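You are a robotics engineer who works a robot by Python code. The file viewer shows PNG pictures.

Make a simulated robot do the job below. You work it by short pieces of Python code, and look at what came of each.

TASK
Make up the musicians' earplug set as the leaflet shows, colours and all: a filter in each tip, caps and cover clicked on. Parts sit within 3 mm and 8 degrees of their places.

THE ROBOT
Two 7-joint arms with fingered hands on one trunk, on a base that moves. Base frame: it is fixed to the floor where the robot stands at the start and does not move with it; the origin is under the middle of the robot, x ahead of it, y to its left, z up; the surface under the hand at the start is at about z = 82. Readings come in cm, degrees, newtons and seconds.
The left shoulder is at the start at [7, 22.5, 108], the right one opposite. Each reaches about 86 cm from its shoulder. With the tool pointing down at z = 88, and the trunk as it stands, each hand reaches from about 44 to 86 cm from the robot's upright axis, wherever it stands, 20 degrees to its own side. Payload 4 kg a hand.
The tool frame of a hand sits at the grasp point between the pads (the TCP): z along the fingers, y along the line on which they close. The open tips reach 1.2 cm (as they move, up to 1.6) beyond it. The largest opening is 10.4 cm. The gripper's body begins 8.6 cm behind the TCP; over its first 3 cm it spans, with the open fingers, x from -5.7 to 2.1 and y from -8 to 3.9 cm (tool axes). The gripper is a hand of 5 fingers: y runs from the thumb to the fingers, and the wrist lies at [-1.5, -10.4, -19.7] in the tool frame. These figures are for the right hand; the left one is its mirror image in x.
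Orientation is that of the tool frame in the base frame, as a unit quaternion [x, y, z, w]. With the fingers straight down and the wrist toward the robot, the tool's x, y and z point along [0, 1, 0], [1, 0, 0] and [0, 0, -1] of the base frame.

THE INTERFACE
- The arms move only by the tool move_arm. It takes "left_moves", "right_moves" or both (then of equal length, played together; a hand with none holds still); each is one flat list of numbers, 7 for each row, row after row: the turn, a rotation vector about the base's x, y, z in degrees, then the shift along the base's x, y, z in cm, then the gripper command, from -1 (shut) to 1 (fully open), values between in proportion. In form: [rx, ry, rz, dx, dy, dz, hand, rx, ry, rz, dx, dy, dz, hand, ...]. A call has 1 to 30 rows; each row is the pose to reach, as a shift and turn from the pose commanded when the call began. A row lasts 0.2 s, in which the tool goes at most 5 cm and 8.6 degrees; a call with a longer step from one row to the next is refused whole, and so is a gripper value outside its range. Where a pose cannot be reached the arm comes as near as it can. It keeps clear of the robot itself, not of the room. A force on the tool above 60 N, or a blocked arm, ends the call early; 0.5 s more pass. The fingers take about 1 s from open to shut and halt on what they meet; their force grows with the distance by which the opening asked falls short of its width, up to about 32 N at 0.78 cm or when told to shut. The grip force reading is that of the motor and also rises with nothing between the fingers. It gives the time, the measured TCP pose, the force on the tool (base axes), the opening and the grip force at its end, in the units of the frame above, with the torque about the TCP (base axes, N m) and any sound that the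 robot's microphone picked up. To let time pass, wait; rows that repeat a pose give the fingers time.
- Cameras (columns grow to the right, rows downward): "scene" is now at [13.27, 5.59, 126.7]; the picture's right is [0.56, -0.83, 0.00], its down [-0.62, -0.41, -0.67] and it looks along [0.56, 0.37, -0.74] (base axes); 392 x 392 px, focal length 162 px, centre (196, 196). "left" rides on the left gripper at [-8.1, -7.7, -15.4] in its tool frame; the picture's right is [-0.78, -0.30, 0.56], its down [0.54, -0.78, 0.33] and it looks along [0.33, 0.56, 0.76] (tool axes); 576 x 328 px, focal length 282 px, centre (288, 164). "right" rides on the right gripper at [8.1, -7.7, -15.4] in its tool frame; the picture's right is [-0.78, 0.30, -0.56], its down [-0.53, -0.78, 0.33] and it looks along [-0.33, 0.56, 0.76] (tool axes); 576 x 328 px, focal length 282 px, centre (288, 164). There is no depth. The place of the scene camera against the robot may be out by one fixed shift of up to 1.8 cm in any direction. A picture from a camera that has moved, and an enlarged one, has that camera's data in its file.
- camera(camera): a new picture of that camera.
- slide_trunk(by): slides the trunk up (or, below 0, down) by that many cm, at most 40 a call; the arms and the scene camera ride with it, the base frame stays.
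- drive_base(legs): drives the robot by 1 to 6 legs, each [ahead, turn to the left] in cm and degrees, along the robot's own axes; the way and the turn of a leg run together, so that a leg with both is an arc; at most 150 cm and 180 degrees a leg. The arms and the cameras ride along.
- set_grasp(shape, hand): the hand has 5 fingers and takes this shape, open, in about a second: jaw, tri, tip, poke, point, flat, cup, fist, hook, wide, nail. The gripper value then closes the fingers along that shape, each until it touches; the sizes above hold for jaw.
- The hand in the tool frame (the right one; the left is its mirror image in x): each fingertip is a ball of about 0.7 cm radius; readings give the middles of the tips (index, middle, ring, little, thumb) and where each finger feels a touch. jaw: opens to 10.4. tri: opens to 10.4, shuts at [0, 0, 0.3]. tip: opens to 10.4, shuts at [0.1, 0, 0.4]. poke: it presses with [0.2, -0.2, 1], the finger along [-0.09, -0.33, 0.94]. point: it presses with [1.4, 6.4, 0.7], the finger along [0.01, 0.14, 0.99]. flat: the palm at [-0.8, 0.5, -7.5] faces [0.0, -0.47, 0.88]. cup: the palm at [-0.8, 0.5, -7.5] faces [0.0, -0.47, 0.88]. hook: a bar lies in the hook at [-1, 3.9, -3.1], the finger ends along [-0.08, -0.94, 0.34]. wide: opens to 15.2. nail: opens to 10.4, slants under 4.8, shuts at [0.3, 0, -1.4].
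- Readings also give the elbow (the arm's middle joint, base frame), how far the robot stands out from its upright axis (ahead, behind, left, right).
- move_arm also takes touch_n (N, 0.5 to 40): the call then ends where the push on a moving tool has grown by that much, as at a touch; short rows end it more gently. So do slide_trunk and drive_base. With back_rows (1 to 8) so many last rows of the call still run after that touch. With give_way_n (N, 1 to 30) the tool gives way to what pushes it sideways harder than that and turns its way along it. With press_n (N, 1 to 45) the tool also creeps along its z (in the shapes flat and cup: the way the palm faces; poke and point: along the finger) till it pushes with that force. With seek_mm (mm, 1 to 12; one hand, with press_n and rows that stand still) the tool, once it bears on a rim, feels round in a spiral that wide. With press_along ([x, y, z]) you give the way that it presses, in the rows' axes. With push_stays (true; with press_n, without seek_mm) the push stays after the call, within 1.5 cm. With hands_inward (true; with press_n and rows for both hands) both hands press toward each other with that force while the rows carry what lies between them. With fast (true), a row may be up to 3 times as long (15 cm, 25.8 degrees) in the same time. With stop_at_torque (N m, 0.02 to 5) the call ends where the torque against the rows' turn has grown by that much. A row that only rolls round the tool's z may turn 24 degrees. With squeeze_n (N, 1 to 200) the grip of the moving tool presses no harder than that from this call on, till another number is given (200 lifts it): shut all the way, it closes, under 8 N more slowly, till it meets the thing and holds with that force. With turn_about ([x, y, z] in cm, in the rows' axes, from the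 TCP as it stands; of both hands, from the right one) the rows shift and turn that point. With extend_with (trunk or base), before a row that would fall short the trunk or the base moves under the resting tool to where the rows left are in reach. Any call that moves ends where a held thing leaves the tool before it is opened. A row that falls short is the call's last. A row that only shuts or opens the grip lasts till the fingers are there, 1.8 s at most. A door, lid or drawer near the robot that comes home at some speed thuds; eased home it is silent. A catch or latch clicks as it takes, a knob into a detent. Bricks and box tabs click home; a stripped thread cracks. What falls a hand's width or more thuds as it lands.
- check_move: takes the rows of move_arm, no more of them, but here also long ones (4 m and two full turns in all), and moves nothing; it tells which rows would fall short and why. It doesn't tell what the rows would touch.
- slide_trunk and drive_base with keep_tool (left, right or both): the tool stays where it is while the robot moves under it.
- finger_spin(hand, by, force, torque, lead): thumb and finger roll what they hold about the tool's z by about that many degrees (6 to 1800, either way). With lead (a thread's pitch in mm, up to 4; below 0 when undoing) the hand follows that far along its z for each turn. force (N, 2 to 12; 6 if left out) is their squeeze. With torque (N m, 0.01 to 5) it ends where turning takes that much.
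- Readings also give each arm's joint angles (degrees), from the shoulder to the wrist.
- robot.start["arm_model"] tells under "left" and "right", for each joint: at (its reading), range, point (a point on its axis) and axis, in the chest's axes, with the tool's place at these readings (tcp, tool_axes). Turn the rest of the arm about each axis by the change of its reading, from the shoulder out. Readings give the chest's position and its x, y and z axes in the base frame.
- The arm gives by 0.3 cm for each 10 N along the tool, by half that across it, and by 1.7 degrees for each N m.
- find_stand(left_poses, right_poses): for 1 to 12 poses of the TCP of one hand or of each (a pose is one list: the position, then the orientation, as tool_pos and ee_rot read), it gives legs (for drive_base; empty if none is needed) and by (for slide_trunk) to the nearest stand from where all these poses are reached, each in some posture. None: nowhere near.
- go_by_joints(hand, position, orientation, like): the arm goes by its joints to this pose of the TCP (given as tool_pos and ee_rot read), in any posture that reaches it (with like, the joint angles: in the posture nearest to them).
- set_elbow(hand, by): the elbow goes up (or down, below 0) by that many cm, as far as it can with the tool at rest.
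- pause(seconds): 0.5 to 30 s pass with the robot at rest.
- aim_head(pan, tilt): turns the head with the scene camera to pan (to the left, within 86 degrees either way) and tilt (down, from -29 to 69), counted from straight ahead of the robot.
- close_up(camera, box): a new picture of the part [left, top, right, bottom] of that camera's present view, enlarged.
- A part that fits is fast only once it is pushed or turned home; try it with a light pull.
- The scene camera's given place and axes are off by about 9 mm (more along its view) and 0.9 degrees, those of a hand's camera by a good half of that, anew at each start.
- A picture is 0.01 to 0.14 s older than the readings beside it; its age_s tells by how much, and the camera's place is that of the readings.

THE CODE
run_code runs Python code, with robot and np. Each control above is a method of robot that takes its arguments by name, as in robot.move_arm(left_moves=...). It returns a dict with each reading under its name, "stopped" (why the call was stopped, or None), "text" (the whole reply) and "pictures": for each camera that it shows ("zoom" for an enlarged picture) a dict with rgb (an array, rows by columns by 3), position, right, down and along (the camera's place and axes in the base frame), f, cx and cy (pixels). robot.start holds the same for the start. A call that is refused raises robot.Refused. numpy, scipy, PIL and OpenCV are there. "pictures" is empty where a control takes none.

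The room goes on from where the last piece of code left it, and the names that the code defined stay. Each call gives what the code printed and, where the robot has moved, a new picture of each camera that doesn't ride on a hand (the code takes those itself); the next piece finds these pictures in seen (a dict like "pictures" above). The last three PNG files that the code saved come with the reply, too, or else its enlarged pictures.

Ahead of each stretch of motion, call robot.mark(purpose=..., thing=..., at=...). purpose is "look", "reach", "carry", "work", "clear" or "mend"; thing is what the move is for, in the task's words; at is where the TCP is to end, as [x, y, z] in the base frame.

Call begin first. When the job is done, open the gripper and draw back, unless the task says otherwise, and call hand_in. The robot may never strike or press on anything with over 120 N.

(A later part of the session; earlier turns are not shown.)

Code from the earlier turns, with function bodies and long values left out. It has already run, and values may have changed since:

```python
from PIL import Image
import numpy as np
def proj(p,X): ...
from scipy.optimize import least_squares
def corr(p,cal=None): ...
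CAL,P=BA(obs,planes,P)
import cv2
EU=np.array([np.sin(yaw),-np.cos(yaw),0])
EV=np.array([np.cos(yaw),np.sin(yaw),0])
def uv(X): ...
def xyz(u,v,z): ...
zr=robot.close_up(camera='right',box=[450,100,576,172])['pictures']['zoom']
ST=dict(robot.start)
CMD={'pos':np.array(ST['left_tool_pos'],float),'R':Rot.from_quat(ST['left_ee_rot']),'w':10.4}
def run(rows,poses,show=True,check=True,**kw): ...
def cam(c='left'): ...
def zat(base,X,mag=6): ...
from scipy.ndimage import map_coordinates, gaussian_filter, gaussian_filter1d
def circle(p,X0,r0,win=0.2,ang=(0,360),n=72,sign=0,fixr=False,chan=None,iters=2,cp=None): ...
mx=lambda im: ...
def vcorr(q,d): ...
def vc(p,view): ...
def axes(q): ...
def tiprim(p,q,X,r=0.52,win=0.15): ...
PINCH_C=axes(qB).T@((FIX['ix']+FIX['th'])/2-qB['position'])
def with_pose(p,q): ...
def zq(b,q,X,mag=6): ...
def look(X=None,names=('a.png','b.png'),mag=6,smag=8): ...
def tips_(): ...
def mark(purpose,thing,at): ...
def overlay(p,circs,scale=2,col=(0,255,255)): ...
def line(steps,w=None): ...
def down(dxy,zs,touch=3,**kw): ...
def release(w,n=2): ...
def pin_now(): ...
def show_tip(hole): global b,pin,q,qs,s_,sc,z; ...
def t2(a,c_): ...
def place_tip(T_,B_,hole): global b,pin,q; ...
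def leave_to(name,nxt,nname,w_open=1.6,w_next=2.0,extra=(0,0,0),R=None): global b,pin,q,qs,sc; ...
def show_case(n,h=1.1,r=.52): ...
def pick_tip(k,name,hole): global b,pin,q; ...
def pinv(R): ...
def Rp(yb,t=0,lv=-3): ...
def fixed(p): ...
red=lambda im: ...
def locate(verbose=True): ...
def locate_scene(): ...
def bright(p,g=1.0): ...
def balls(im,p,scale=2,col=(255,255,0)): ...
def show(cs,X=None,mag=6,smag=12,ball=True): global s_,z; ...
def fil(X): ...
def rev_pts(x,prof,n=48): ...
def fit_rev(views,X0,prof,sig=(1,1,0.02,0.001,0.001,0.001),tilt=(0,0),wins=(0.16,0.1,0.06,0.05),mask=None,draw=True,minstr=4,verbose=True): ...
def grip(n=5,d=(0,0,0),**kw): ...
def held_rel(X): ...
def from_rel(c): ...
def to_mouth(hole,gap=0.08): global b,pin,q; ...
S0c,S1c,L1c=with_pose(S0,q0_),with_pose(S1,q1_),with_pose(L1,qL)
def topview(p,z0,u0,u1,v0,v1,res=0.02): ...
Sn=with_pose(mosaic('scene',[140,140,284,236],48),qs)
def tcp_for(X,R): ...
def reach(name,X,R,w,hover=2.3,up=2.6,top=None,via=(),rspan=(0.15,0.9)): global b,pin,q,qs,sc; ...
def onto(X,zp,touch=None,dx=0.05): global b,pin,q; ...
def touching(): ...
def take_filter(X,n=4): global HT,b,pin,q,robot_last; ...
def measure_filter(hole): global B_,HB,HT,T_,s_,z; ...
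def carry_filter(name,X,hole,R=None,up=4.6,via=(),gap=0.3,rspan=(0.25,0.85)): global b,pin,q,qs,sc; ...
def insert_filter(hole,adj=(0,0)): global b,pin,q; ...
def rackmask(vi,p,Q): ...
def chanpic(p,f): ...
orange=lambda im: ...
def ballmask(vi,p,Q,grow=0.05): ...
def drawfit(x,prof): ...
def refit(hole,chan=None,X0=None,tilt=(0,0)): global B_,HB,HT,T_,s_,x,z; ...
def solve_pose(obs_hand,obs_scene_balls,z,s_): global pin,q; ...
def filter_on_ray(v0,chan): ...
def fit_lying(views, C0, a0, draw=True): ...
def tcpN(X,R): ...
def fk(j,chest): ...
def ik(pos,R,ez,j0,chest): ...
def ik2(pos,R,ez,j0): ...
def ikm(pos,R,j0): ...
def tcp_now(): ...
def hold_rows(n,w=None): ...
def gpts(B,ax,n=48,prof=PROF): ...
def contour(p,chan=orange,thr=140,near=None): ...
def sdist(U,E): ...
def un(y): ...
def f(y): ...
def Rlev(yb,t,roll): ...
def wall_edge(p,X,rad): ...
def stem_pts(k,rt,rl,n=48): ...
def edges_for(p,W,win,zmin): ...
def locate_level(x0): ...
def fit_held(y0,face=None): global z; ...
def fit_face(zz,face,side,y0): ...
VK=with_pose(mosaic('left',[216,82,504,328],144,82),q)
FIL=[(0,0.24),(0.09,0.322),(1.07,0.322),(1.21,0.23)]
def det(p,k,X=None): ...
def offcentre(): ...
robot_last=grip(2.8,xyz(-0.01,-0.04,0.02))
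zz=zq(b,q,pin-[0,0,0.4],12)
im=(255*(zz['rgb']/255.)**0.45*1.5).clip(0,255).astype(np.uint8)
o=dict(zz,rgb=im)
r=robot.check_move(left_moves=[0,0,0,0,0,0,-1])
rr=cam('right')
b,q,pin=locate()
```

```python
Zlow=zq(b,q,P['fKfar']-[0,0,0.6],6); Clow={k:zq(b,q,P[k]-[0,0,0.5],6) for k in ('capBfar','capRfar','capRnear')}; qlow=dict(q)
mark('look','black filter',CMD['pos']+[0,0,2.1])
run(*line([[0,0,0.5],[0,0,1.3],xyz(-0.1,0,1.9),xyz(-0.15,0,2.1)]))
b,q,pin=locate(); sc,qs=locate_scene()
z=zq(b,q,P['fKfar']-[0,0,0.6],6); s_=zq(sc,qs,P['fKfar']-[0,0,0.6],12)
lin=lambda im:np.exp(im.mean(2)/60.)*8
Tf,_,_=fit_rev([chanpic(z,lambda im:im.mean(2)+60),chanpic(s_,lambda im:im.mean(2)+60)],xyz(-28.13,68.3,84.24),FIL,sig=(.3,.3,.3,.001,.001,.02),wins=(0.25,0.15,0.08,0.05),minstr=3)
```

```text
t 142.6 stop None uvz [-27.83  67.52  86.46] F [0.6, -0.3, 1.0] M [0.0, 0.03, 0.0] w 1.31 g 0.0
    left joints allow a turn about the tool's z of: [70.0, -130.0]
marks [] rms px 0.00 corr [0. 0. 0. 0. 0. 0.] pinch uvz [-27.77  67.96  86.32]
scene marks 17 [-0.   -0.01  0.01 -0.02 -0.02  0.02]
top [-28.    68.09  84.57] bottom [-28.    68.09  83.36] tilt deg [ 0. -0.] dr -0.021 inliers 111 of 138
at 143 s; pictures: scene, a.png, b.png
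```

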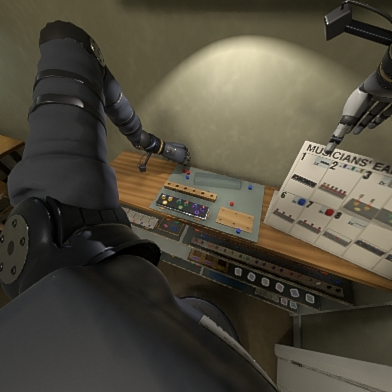

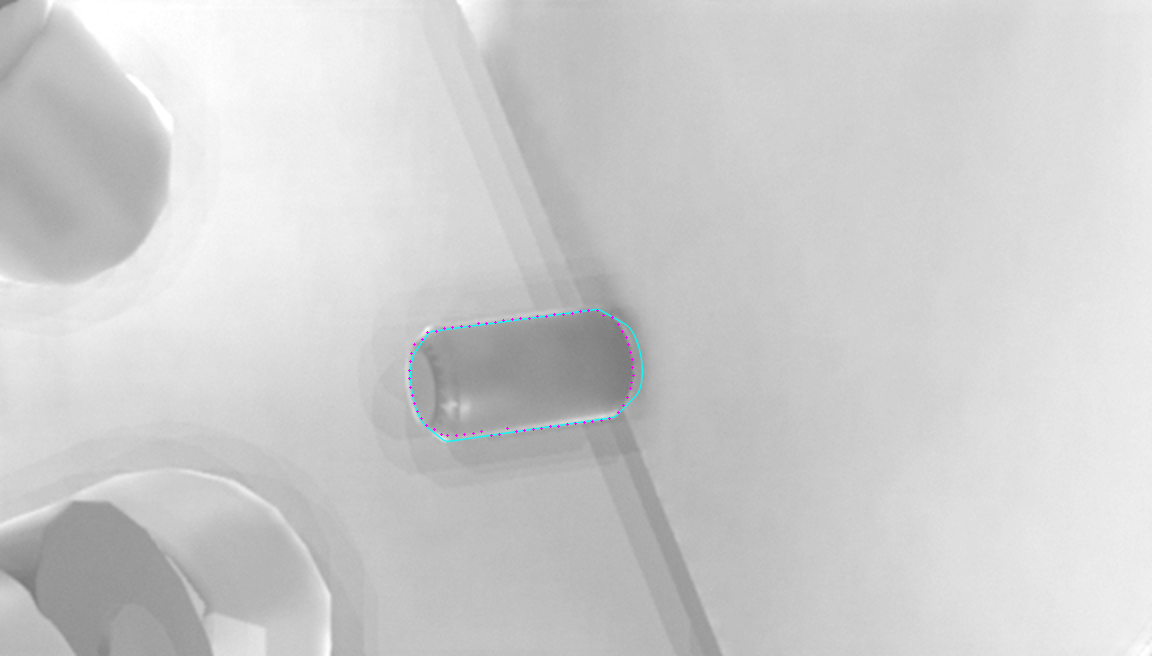

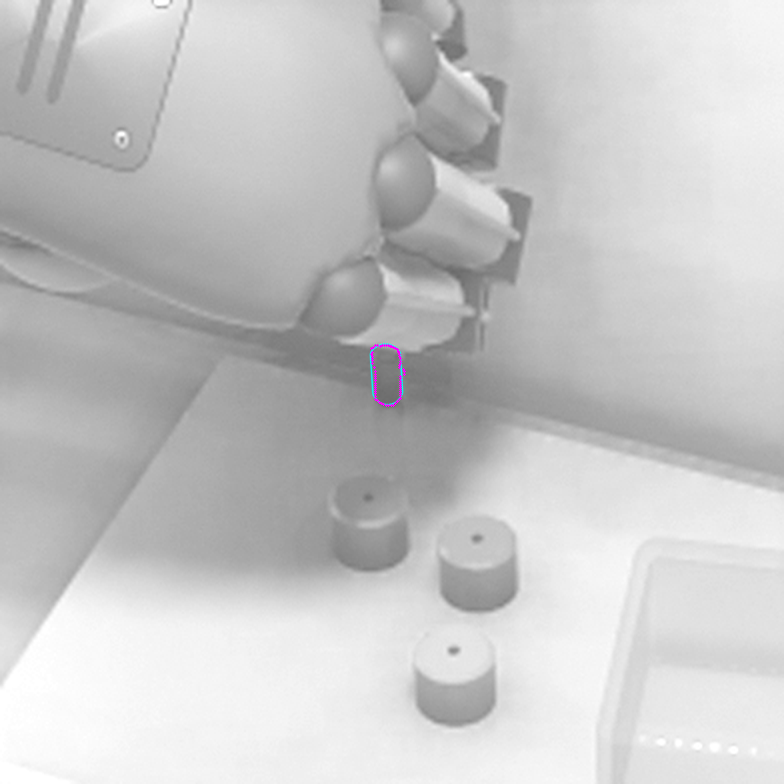

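```python
redc=lambda im:40+400*np.clip((im[...,0]-np.maximum(im[...,1],im[...,2]))/(im.max(2)+12),0,0.5)
bluec=lambda im:40+400*np.clip((im[...,2]-np.maximum(im[...,0],im[...,1]))/(im.max(2)+12)+0.1,0,0.5)
def cap_pts(X,pr,n=64):
    th=np.linspace(0,2*np.pi,n,endpoint=False); Cc=np.cos(th)[:,None]*EU+np.sin(th)[:,None]*EV
    return np.vstack([X-[0,0,d]+r_*Cc for d,r_ in ((0,pr[0]-0.1),(0.1,pr[0]),(pr[1]-0.03,pr[0]),(pr[1],pr[0]-0.03))])
def cap_contour(p,k):
    im=gaussian_filter(p['rgb'].astype(float),(0.6,0.6,0)); E=contour(dict(p,rgb=im),bluec if 'B' in k[3:] else redc,140,near=P[k]-[0,0,0.6]); return E[::max(1,len(E)//90)]
CK=['capBfar','capRfar','capRnear']
ob=[(p_,k,cap_contour(p_,k)) for p_ in (VK,L1c,S1c,Sn) for k in CK if not(k=='capRnear' and (p_ is L1c or p_ is S1c))]
sol=least_squares(lambda y:np.concatenate([sdist(proj(p_,cap_pts(P[k],y)),E) for p_,k,E in ob]),[0.83,1.35],loss='cauchy'); CAPP=sol.x; print(CAPP,np.median(np.abs(sol.fun)))
def pose_from_caps(pics,x0=np.zeros(6)):
    ob=[(pics[k],k,cap_contour(pics[k],k)) for k in pics]
    f=lambda y:np.r_[np.concatenate([sdist(proj(vcorr(p_,y),cap_pts(P[k],CAPP+[y[6],0])),E)/3 for p_,k,E in ob]),y[:3]/0.3,y[3:6]/0.1,y[6]/0.02]
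    x=least_squares(f,np.r_[x0,0]).x; sol=least_squares(f,x,loss='cauchy',f_scale=0.6); print('corr uvz',uv(sol.x[:3]),sol.x[3:],'median px',3*np.median(np.abs(sol.fun[:-7]))); return sol.x[:6]
def locate_caps():
    b=cam(); q0=corr(b); x=pose_from_caps({k:zq(b,q0,P[k]-[0,0,0.8],6) for k in CK}); q=vcorr(q0,x); pin=q['position']+axes(q)@PINCH_C; print('pinch',uv(pin)); return b,q,pin
b,q,pin=locate_caps()
xlow=pose_from_caps(Clow); Zl=vcorr(Zlow,xlow); ql=vcorr(qlow,xlow); print('pinch when low',uv(ql['position']+axes(ql)@PINCH_C))
z=zq(b,q,P['fKfar']-[0,0,0.6],6); g=lambda im:im.mean(2)+60
Tf,_,_=fit_rev([chanpic(z,g),chanpic(s_,g)],xyz(-28.13,68.3,84.24),FIL,sig=(.3,.3,.3,.001,.001,.02),wins=(0.25,0.15,0.08,0.05),minstr=3)
fit_rev([chanpic(z,g)],xyz(-28.13,68.3,84.22),FIL,sig=(.3,.3,.003,.001,.001,.02),wins=(0.25,0.15,0.08,0.05),minstr=3,draw=False)
fit_rev([chanpic(s_,g)],xyz(-28.13,68.3,84.22),FIL,sig=(.3,.3,.003,.001,.001,.02),wins=(0.25,0.15,0.08,0.05),minstr=3,draw=False)
```

```text
[0.77 1.24] 0.5076376095166779
Traceback (most recent call last):
  File "code100", line 17, in locate_caps
    b=cam(); q0=corr(b); x=pose_from_caps({k:zq(b,q0,P[k]-[0,0,0.8],6) for k in CK}); q=vcorr(q0,x); pin=q['position']+axes(q)@PINCH_C; print('pinch',uv(pin)); return b,q,pin
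                           ~~~~~~~~~~~~~~^^^^^^^^^^^^^^^^^^^^^^^^^^^^^^^^^^^^^^^^^^^
  File "code100", line 15, in pose_from_caps
    x=least_squares(f,np.r_[x0,0]).x; sol=least_squares(f,x,loss='cauchy',f_scale=0.6); print('corr uvz',uv(sol.x[:3]),sol.x[3:],'median px',3*np.median(np.abs(sol.fun[:-7]))); return sol.x[:6]
      ~~~~~~~~~~~~~^^^^^^^^^^^^^^^
  File "code100", line 14, in <lambda>
    f=lambda y:np.r_[np.concatenate([sdist(proj(vcorr(p_,y),cap_pts(P[k],CAPP+[y[6],0])),E)/3 for p_,k,E in ob]),y[:3]/0.3,y[3:6]/0.1,y[6]/0.02]
                                                ~~~~~^^^^^^
  File "code18", line 33, in vcorr
    A=np.stack([q['right'],q['down'],q['along']],1); A=Rot.from_rotvec(np.radians(d[3:])).as_matrix()@A
                                                       ~~~~~~~~~~~~~~~^^^^^^^^^^^^^^^^^^^
ValueError: Expected `rot_vec` to have shape (3,) or (N, 3), got (4,)
at 143 s; pictures: 1309_zoom.png, 1310_zoom.png, 1311_zoom.png
```

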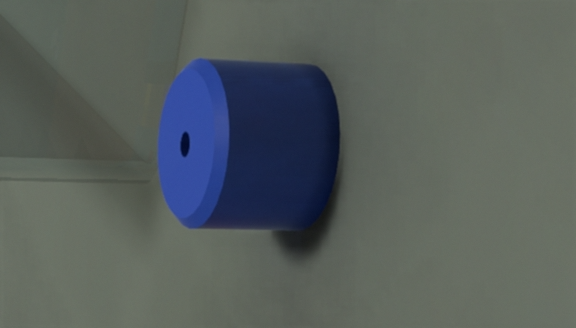

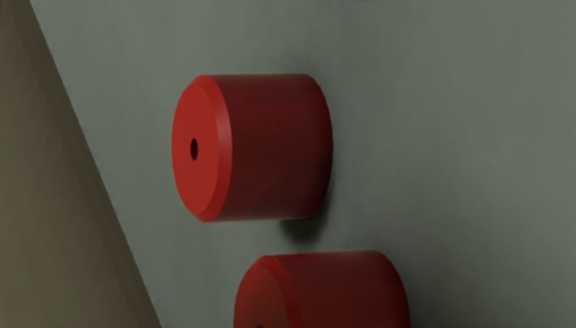

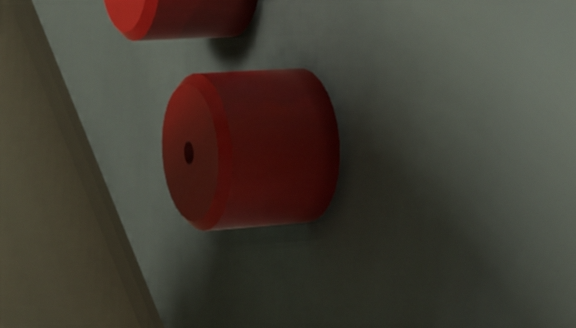

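```python
def cap_pts(X,pr,n=64):
    th=np.linspace(0,2*np.pi,n,endpoint=False); Cc=np.cos(th)[:,None]*EU+np.sin(th)[:,None]*EV
    return np.vstack([X-[0,0,d]+r_*Cc for d,r_ in ((0,pr[0]-0.1),(0.1,pr[0]),(pr[1]-0.12,pr[0]),(pr[1],pr[0]-0.08))])
ob=[(p_,k,cap_contour(p_,k)) for p_ in (VK,L1c,S1c,Sn) for k in CK if not(k=='capRnear' and (p_ is L1c or p_ is S1c))]
sol=least_squares(lambda y:np.concatenate([sdist(proj(p_,cap_pts(P[k],y)),E) for p_,k,E in ob]),[0.8,1.3],loss='cauchy'); CAPP=sol.x; print(CAPP,np.median(np.abs(sol.fun)))
def hole_px(p,k):
    X=P[k]; t=np.arange(-0.3,0.301,0.01); G=X+t[None,:,None]*EU+t[:,None,None]*EV; U=(proj(p,G)-0.5).astype(np.float32)
    g=cv2.remap(mx(p['rgb']).astype(np.float32),U[...,0],U[...,1],cv2.INTER_LINEAR); g=gaussian_filter(g,6); i,j=np.unravel_index(g.argmin(),g.shape)
    X,r_,e,f_=circle(p,G[i,j],0.1,win=0.07,sign=1,chan=mx,iters=2,cp=p); return proj(p,X) if f_>0.6 and abs(r_-0.1)<0.03 else None
def pose_from_caps(pics):
    ob=[(pics[k],k,cap_contour(pics[k],k)) for k in pics]; hs=[]
    f=lambda y:np.r_[np.concatenate([sdist(proj(vcorr(p_,y[:6]),cap_pts(P[k],CAPP+[y[6],0])),E)/6 for p_,k,E in ob]+[(proj(vcorr(pics[k],y[:6]),P[k])-h)/1.2 for k,h in hs]),y[:3]/0.3,y[3:6]/0.1,y[6]/0.02]
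    x=least_squares(f,np.zeros(7)).x
    hs=[(k,hole_px(vcorr(pics[k],x[:6]),k)) for k in pics]; hs=[h for h in hs if h[1] is not None]
    sol=least_squares(f,x,loss='soft_l1'); print('corr uvz',uv(sol.x[:3]),sol.x[3:],'holes',len(hs),sol.fun[-7-2*len(hs):-7]*1.2); return sol.x[:6]
b,q,pin=locate_caps()
xlow=pose_from_caps(Clow); Zl=vcorr(Zlow,xlow); ql=vcorr(qlow,xlow); print('pinch when low',uv(ql['position']+axes(ql)@PINCH_C))
z=zq(b,q,P['fKfar']-[0,0,0.6],6); g=lambda im:im.mean(2)+60
FIL=[(0,0.24),(0.09,0.322),(1.05,0.322),(1.19,0.225)]
Tf,_,_=fit_rev([chanpic(z,g),chanpic(s_,g)],xyz(-28.13,68.3,84.24),FIL,sig=(.3,.3,.3,.001,.001,.02),wins=(0.25,0.15,0.08,0.05),minstr=3)
for p_ in (z,s_,Zl): fit_rev([chanpic(p_,g)],xyz(-28.13,68.3,84.22),FIL,sig=(.3,.3,.003,.001,.001,.02),wins=(0.25,0.15,0.08,0.05),minstr=3,draw=False)
```

```text
[0.78 1.29] 0.49929400375669886
corr uvz [-0.17  0.06 -0.23] [ 0.06  0.01  0.02 -0.01] holes 3 [-0.04 -0.31  0.32  0.95 -0.2  -0.38]
pinch [-27.95  68.03  86.09]
corr uvz [ 0.06  0.04 -0.01] [ 0.21 -0.01  0.02 -0.01] holes 3 [-0.15 -0.53  0.42  0.71 -0.82 -0.59]
pinch when low [-27.8   68.01  83.98]
top [-28.09  68.31  84.27] bottom [-28.09  68.31  83.08] tilt deg [ 0. -0.] dr -0.018 inliers 123 of 136
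top [-28.02  68.44  84.22] bottom [-28.02  68.44  83.03] tilt deg [ 0. -0.] dr -0.013 inliers 63 of 70
top [-28.07  68.36  84.22] bottom [-28.07  68.36  83.03] tilt deg [0. 0.] dr -0.026 inliers 55 of 70
top [-27.99  68.47  84.22] bottom [-27.99  68.47  83.03] tilt deg [ 0. -0.] dr -0.023 inliers 48 of 68
at 143 s; pictures: a.png, b.png
```

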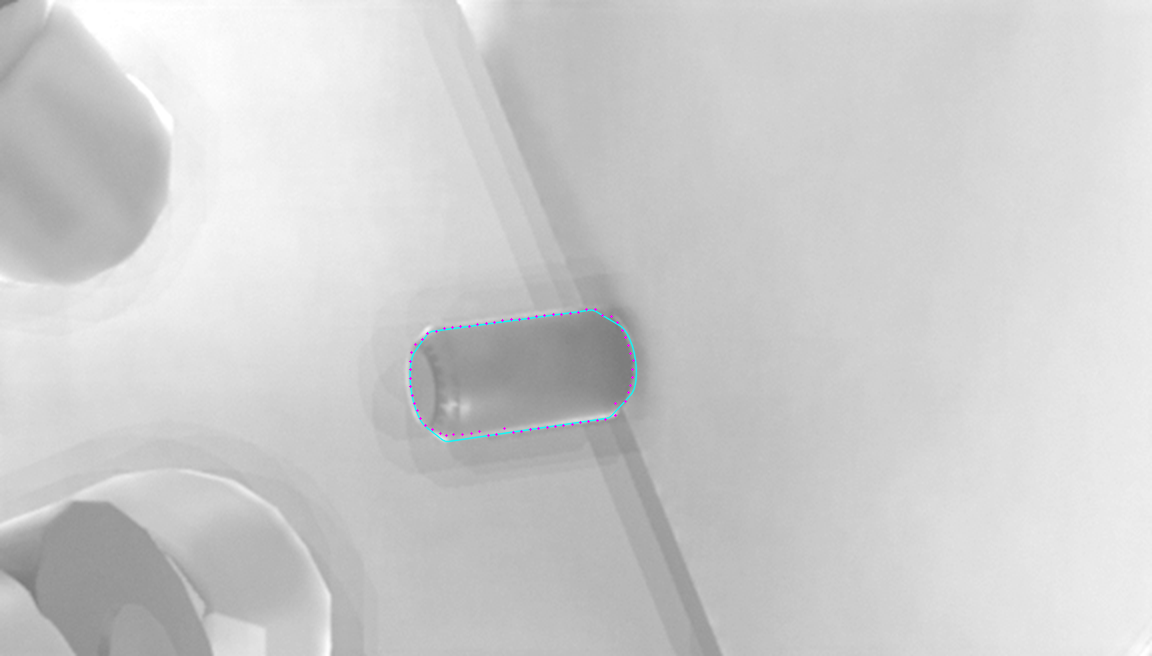

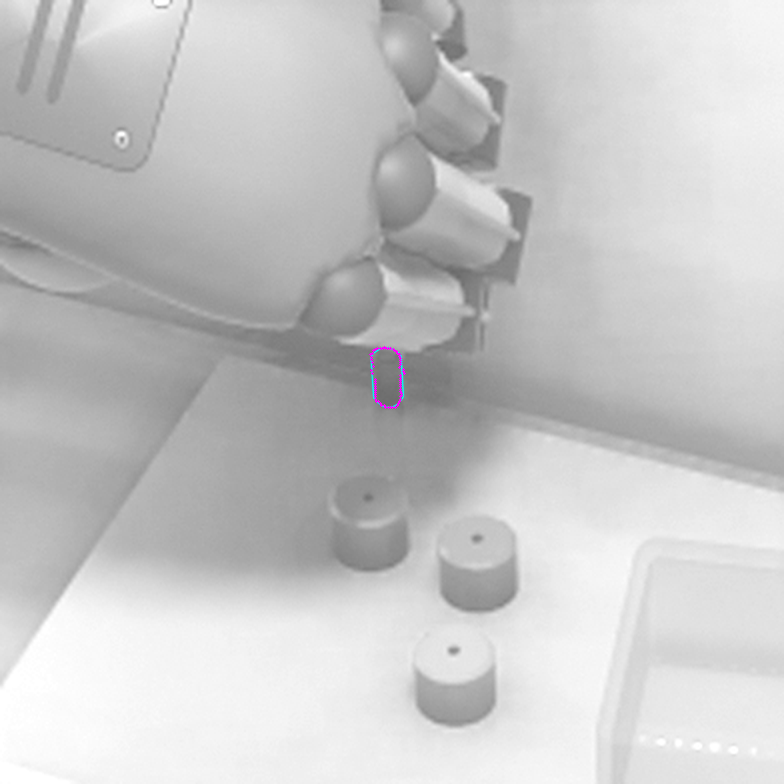

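```python
import inspect
P['fKfar']=xyz(-28.07,68.36,84.25)
b,q,pin=locate_caps()
z=zq(b,q,P['fKfar']-[0,0,0.3],5)
Image.fromarray(balls(overlay(bright(z),[(P['fKfar'],0.32)]),z)).save('a.png')
Image.fromarray(b['rgb']).save('b.png')
print(ST['left_fingertips'],ST['left_grip_width'],CMD['w'])
```

```text
corr uvz [-0.17  0.07 -0.23] [ 0.07  0.01  0.02 -0.01] holes 3 [-0.03 -0.33  0.36  0.97 -0.23 -0.36]
pinch [-27.95  68.03  86.09]
[[-0.11, 1.27, 0.45], [0.97, -0.36, -4.75], [2.49, -0.65, -5.69], [3.73, -0.78, -6.18], [-0.04, -1.54, 0.33]] 1.31 1.25
at 143 s; pictures: a.png, b.png
```

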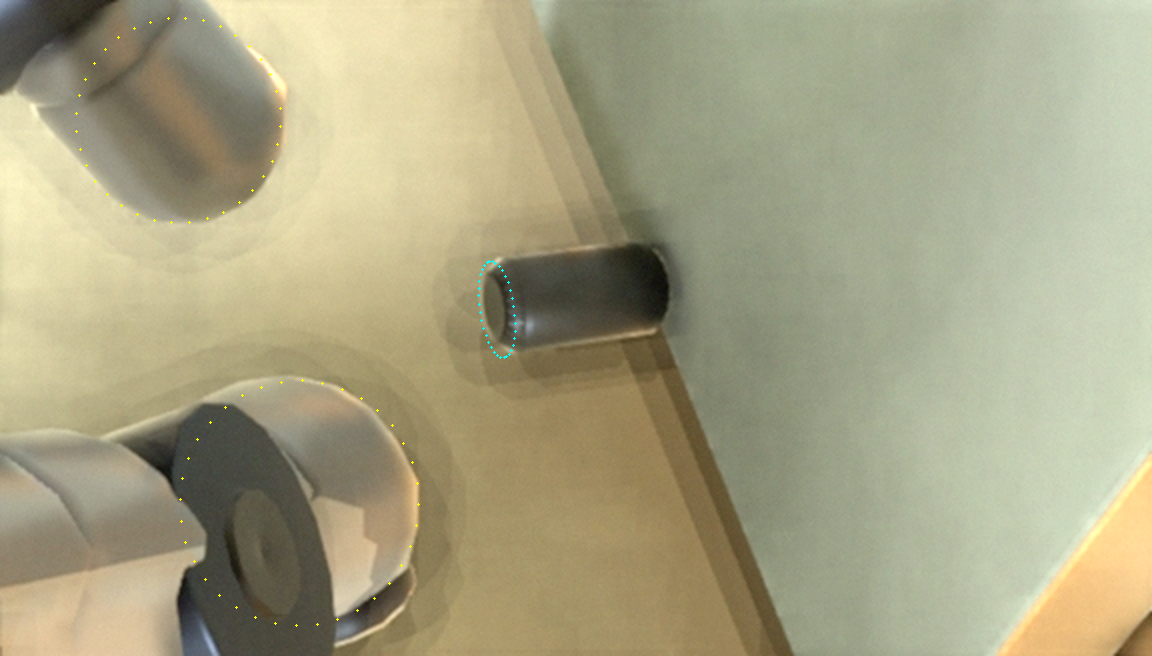

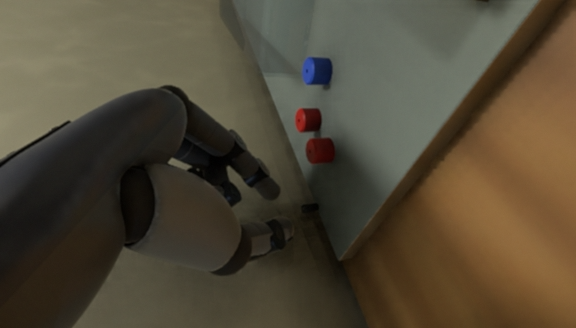

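```python
tgt=xyz(-28.07,68.42,83.96)
d=tgt-pin; print(uv(d))
mark('reach','black filter',CMD['pos']+d)
robot_last=run(*line([d*[.6,.6,.2],d*[.95,.95,.5],d*[1,1,.8],d*[1,1,.94],d]),touch_n=2.5)
b,q,pin=locate_caps()
z=zq(b,q,P['fKfar']-[0,0,0.3],6)
Image.fromarray(balls(overlay(bright(z),[(P['fKfar'],0.32)]),z)).save('a.png')
tips_()
```

```text
[-0.12  0.39 -2.13]
t 143.9 stop None uvz [-27.87  68.01  84.19] F [1.1, 0.6, 0.3] M [-0.02, 0.01, 0.02] w 1.31 g 0.1
    left joints allow a turn about the tool's z of: [70.0, -80.0]
corr uvz [-0.06  0.03 -0.11] [ 0.14  0.    0.03 -0.01] holes 3 [-0.25 -0.52  0.29  1.18 -0.59 -0.63]
pinch [-28.09  68.46  83.96]
ix [-0.11, 1.27, 0.45] th [-0.04, -1.54, 0.33]
at 144 s; pictures: scene, a.png
```

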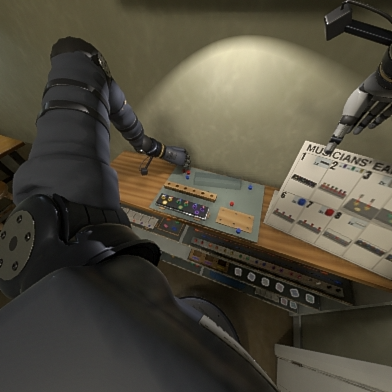

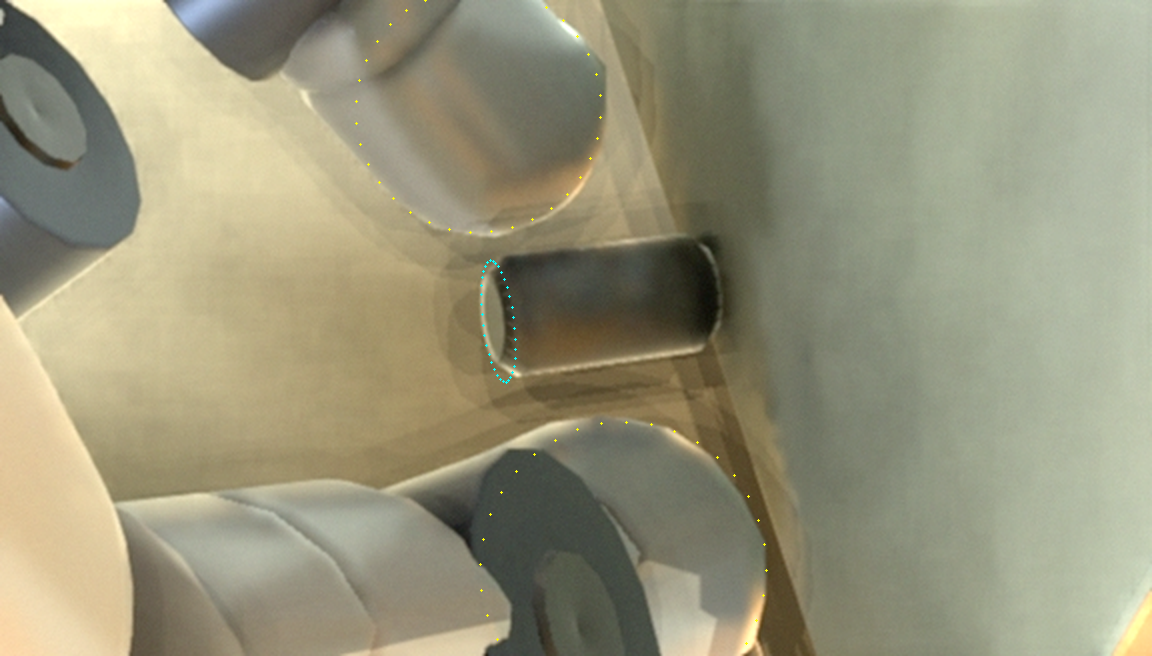

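```python
T0,B0,x0_=fit_rev([z],P['fKfar'],FIL,sig=(.15,.15,.001,.001,.001,.001),mask=ballmask,wins=(0.1,0.06,0.04),draw=False)
robot_last=grip(3.5)
print(touching()); offcentre()
b,q,pin=locate_caps()
z=zq(b,q,P['fKfar']-[0,0,0.3],6)
T1,B1,x1_=fit_rev([z],P['fKfar'],FIL,sig=(.15,.15,.001,.05,.05,.001),mask=ballmask,wins=(0.14,0.1,0.06,0.04),draw=False)
Image.fromarray(balls(overlay(bright(z),[(P['fKfar'],0.32)]),z)).save('a.png')
```

```text
top [-28.01  68.44  84.25] bottom [-28.01  68.44  83.06] tilt deg [-0. -0.] dr -0.000 inliers 66 of 70
t 145.0 stop None uvz [-27.9   67.93  84.18] F [-1.0, 0.5, 0.3] M [-0.03, 0.03, 0.01] w 0.1 g 3.7
    left_mean force: [-0.01, 0.05, 0.1]
    left_touch: [[0.0, 0.26, 0.51], -, -, -, [0.11, -0.28, 0.4]]
    right_mean force: [-0.06, 0.03, -0.17]
    left joints allow a turn about the tool's z of: [70.0, -80.0]
ix [-0.11, 0.8, 0.43] th [0.03, -0.87, 0.34]
True
touch minus tips, tool [0.1  0.02 0.07] uvz [0.03 0.12 0.01]
corr uvz [-0.19  0.11 -0.08] [ 0.16 -0.    0.03 -0.01] holes 3 [-0.17 -0.59  0.35  1.06 -0.71 -0.8 ]
pinch [-28.07  68.4   83.93]
top [-28.12  68.53  84.25] bottom [-28.1   68.53  83.06] tilt deg [-0.74  0.09] dr -0.000 inliers 33 of 37
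at 145 s; pictures: scene, a.png
```

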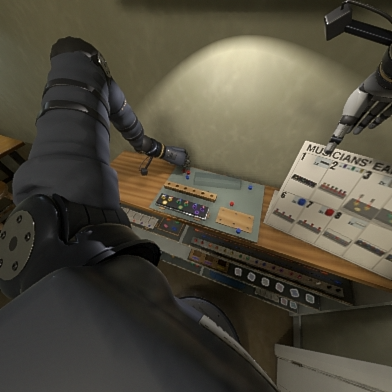

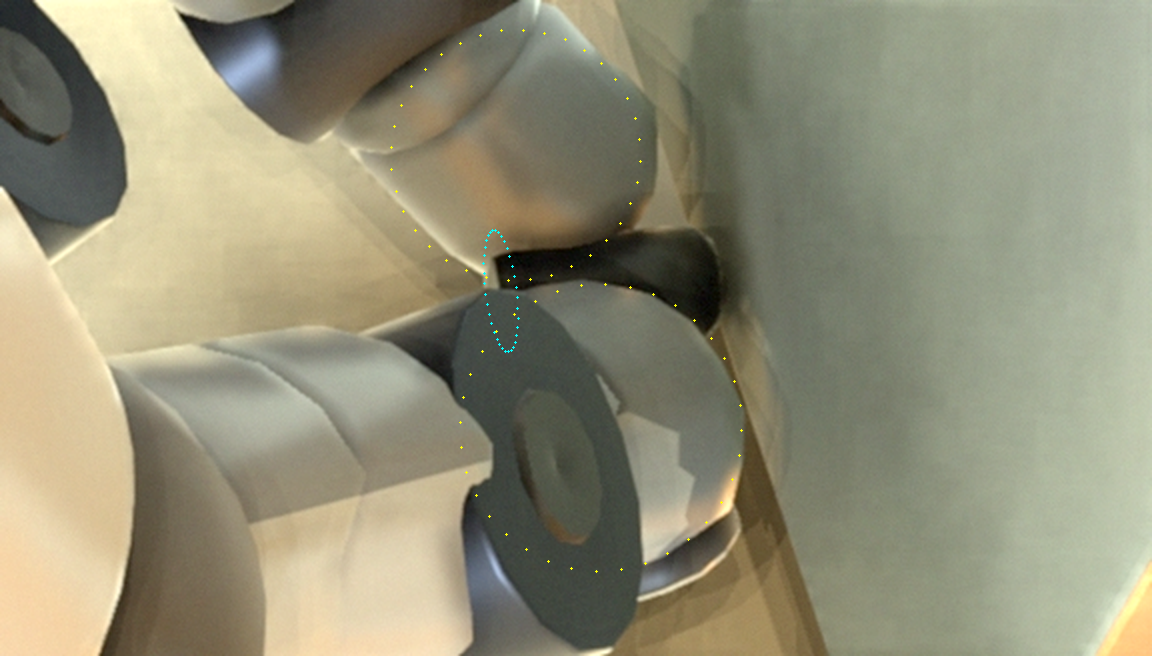

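```python
r=robot.camera(camera='right'); print(r['text'])
br=r['pictures']['right']
zr=zat(br,P['fKfar'],10)
Image.fromarray(overlay(bright(zr),[])).save('a.png')
Image.fromarray(br['rgb']).save('b.png')
print(uv(br['position']))
```

```text
taken
Traceback (most recent call last):
  File "code106", line 3, in <module>
    zr=zat(br,P['fKfar'],10)
  File "code13", line 41, in zat
    u,v=proj(corr(base),X); H,W=base['rgb'].shape[:2]; hw,hh=W/mag/2,H/mag/2
             ~~~~^^^^^^
  File "code7", line 7, in corr
    c=(cal or CAL)[p['cam']]
                   ~^^^^^^^
KeyError: 'cam'
at 145 s; pictures: none, as the robot has not moved
```

```python
br=cam('right')
print(uv(br['position']), proj(corr(br),P['fKfar']))
zr=zat(br,P['fKfar'],10)
Image.fromarray(overlay(bright(zr),[])).save('a.png')
Image.fromarray(br['rgb']).save('b.png')
```

```text
[  5.59  48.75 131.59] [-286.27   69.28]
at 145 s; pictures: a.png, b.png
```

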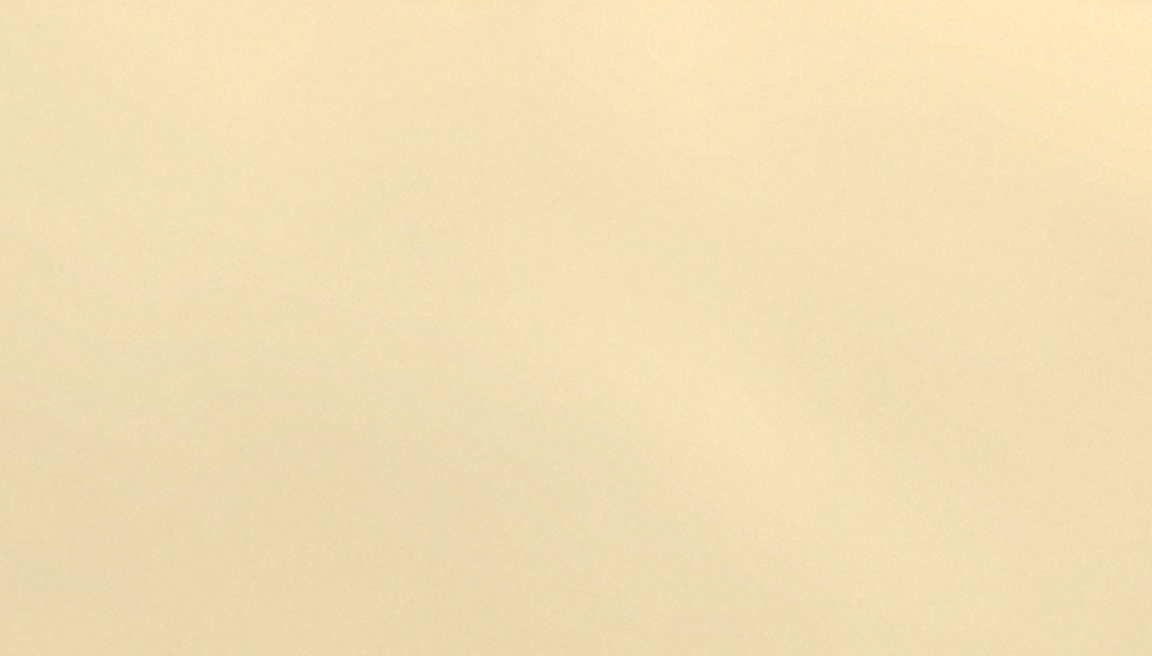

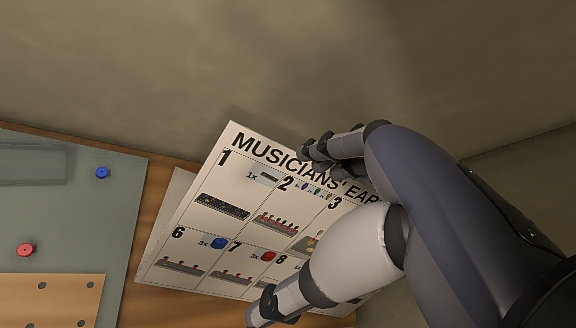

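```python
HT=held_rel(T1); HB=held_rel(B1)
mark('carry','black filter',CMD['pos']+xyz(0,-1.1,0.3))
robot_last=run(*line([xyz(0,-0.2,0.22),xyz(0,-0.75,0.33),xyz(0,-1.1,0.3)]))
print(touching()); offcentre(); tips_()
b,q,pin=locate_caps()
z=zq(b,q,pin-[0,0,0.3],6)
print('predicted',uv(from_rel(HT)))
T2,B2,x2_=fit_rev([z],from_rel(HT),FIL,sig=(.15,.15,.02,.08,.08,.001),mask=ballmask,wins=(0.14,0.1,0.06,0.04),draw=False)
Image.fromarray(balls(overlay(bright(z),[(from_rel(HT),0.32),(from_rel(HB),0.27)]),z)).save('a.png')
```

```text
t 146.0 stop None uvz [-28.09  66.95  84.59] F [0.7, -0.1, 0.7] M [-0.01, -0.01, 0.02] w 0.06 g 3.6
    left_touch: [[-0.05, 0.34, 0.58], -, -, -, [0.13, -0.29, 0.6]]
    left joints allow a turn about the tool's z of: [70.0, -90.0]
True
touch minus tips, tool [0.08 0.06 0.2 ] uvz [ 0.08  0.19 -0.1 ]
ix [-0.11, 0.8, 0.43] th [0.03, -0.87, 0.34]
corr uvz [-0.06 -0.08 -0.19] [ 0.07  0.02  0.03 -0.01] holes 3 [-0.42 -0.38  0.38  0.71 -0.56 -0.67]
pinch [-28.05  67.29  84.24]
predicted [-28.09  67.42  84.56]
top [-28.1   67.44  84.56] bottom [-28.09  67.41  83.37] tilt deg [-0.69  1.36] dr -0.000 inliers 34 of 39
at 146 s; pictures: scene, a.png
```

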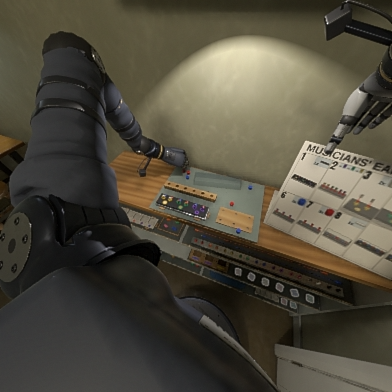

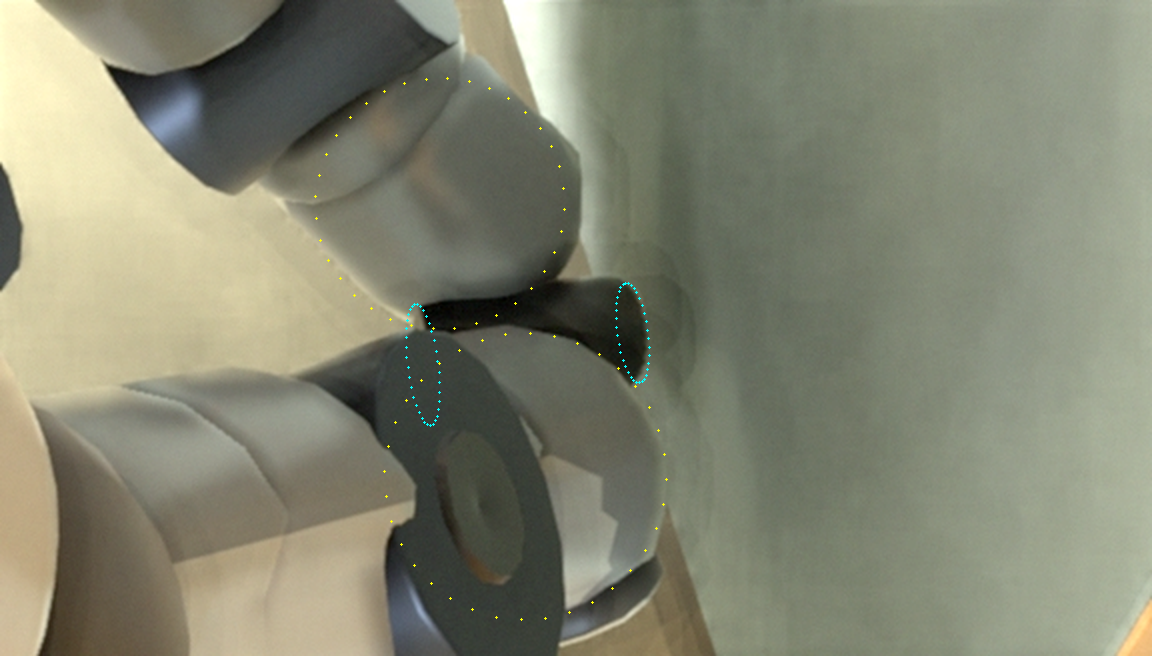

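```python
mark('mend','black filter',CMD['pos']+xyz(0,0.2,-0.31))
robot_last=run(*line([xyz(0,0,-0.2),xyz(0,0,-0.31)]))
print(touching()); offcentre()
b,q,pin=locate_caps()
z=zq(b,q,pin-[0,0,0.3],6)
print('predicted',uv(from_rel(HT)))
Image.fromarray(balls(overlay(bright(z),[(from_rel(HT),0.32),(from_rel(HB),0.27)]),z)).save('a.png')
sc,qs=locate_scene(); s_=zq(sc,qs,pin,14); Image.fromarray(overlay(bright(s_),[(from_rel(HB),0.27)])).save('b.png')
```

```text
t 146.5 stop None uvz [-27.98  66.88  84.25] F [0.2, 0.5, -0.2] M [0.0, 0.0, 0.0] w 0.07 g 3.8
    left_touch: [[-0.03, 0.36, 0.55], -, -, -, [0.03, -0.22, 0.51]]
    left joints allow a turn about the tool's z of: [70.0, -90.0]
True
touch minus tips, tool [0.04 0.1  0.15] uvz [ 0.12  0.12 -0.08]
corr uvz [-0.16  0.09 -0.18] [ 0.09  0.01  0.04 -0.01] holes 3 [-0.47 -0.62  0.34  0.66 -0.64 -0.79]
pinch [-28.05  67.33  83.94]
predicted [-28.09  67.46  84.26]
scene marks 17 [-0.01 -0.01  0.01 -0.02 -0.03  0.01]
at 146 s; pictures: scene, a.png, b.png
```

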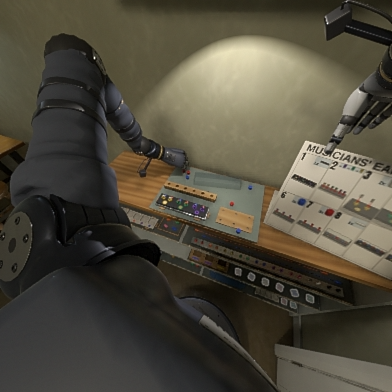

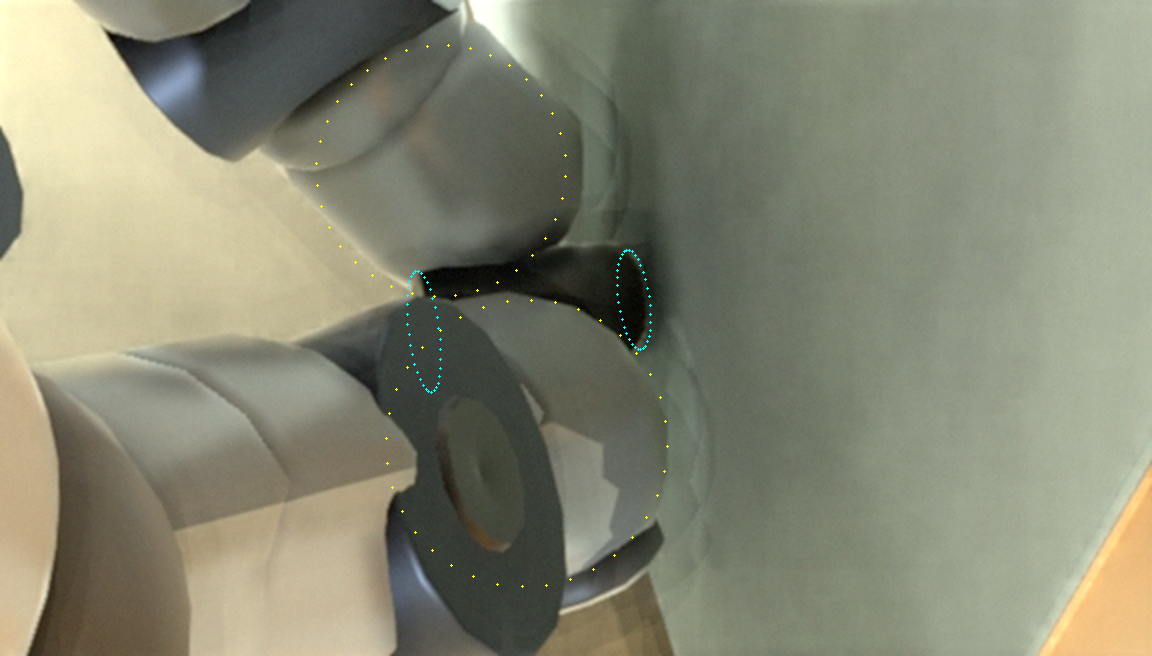

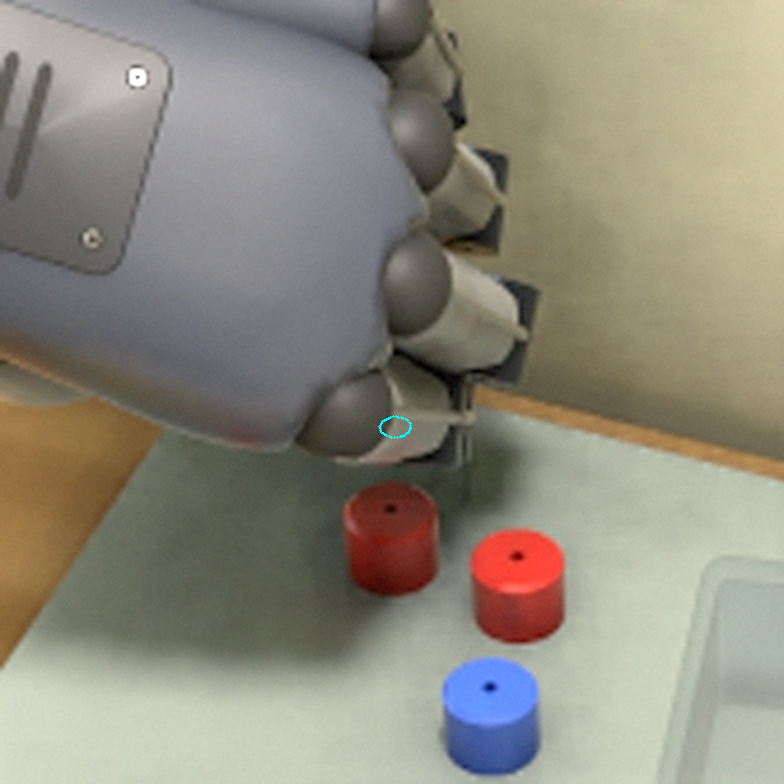

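```python
robot_last=run(*line([xyz(0,0,0)],1.15),check=False)
robot_last=run(*line([xyz(0,0.16,0.0),xyz(0,0.24,0.0)],1.15),check=False); tips_()
b,q,pin=locate_caps()
z=zq(b,q,pin-[0,0,0.3],6)
T0,B0,x0_=fit_rev([z],xyz(-28.09,67.46,84.25),FIL,sig=(.15,.15,.001,.001,.001,.001),mask=ballmask,wins=(0.14,0.1,0.06,0.04),draw=False)
Image.fromarray(balls(overlay(bright(z),[(T0,0.32),(B0,0.27)]),z)).save('a.png')
```

```text
t 148.0 stop None uvz [-28.01  66.87  84.23] F [0.0, -0.3, 0.4] M [0.04, -0.01, 0.02] w 1.36 g 0.0
    left_mean force: [-0.08, 0.11, 0.27]
    right_mean force: [0.03, 0.17, 0.0]
    left joints allow a turn about the tool's z of: [70.0, -90.0]
t 148.7 stop None uvz [-28.06  67.08  84.23] F [-0.9, 0.5, 0.6] M [-0.03, 0.01, 0.03] w 1.39 g 0.0
    left joints allow a turn about the tool's z of: [70.0, -90.0]
ix [-0.01, 1.28, 0.4] th [0.18, -1.42, 0.3]
corr uvz [-0.16 -0.01 -0.12] [ 0.07  0.02  0.04 -0.01] holes 3 [-0.5  -0.55  0.28  0.86 -0.47 -0.5 ]
pinch [-28.07  67.57  83.89]
top [-28.08  67.43  84.25] bottom [-28.08  67.43  83.06] tilt deg [ 0. -0.] dr -0.000 inliers 48 of 70
at 149 s; pictures: scene, a.png
```

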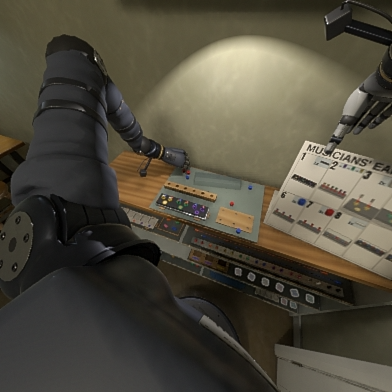

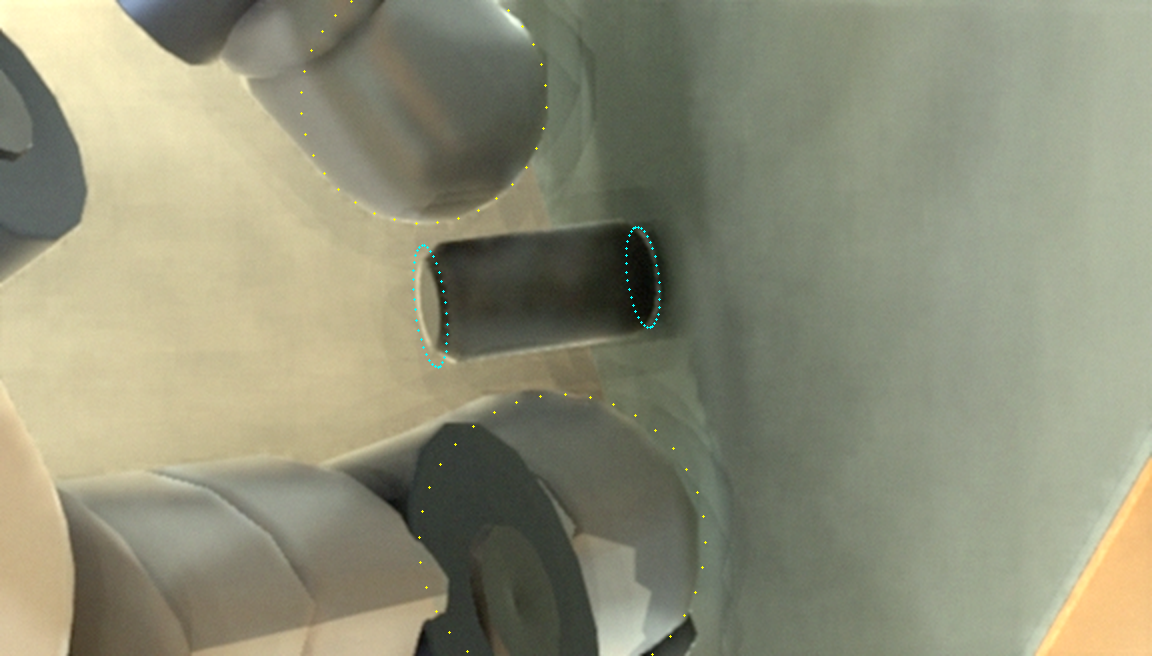

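```python
robot_last=grip(3.5)
print(touching()); offcentre()
b,q,pin=locate_caps()
z=zq(b,q,pin-[0,0,0.3],6)
T1,B1,x1_=fit_rev([z],T0,FIL,sig=(.15,.15,.001,.05,.05,.001),mask=ballmask,wins=(0.14,0.1,0.06,0.04),draw=False)
Image.fromarray(balls(overlay(bright(z),[(T1,0.32),(B1,0.27)]),z)).save('a.png')
```

```text
t 150.0 stop None uvz [-27.93  67.19  84.23] F [0.5, -0.4, 0.0] M [0.01, 0.0, 0.01] w 0.05 g 4.0
    left_mean force: [0.15, -0.03, 0.26]
    left_touch: [[-0.12, 0.46, 0.34], -, -, -, [-0.03, -0.2, 0.31]]
    right_mean force: [-0.11, -0.03, 0.13]
    left joints allow a turn about the tool's z of: [70.0, -90.0]
ix [-0.09, 0.9, 0.39] th [-0.04, -0.84, 0.35]
True
touch minus tips, tool [-0.01  0.1  -0.04] uvz [ 0.1  -0.04  0.03]
corr uvz [-0.15  0.06 -0.08] [ 0.13  0.    0.03 -0.01] holes 3 [-0.38 -0.41  0.34  0.78 -0.78 -0.89]
pinch [-28.08  67.57  83.95]
top [-27.97  67.44  84.25] bottom [-27.99  67.46  83.06] tilt deg [ 0.81 -0.81] dr -0.000 inliers 43 of 48
at 150 s; pictures: scene, a.png
```

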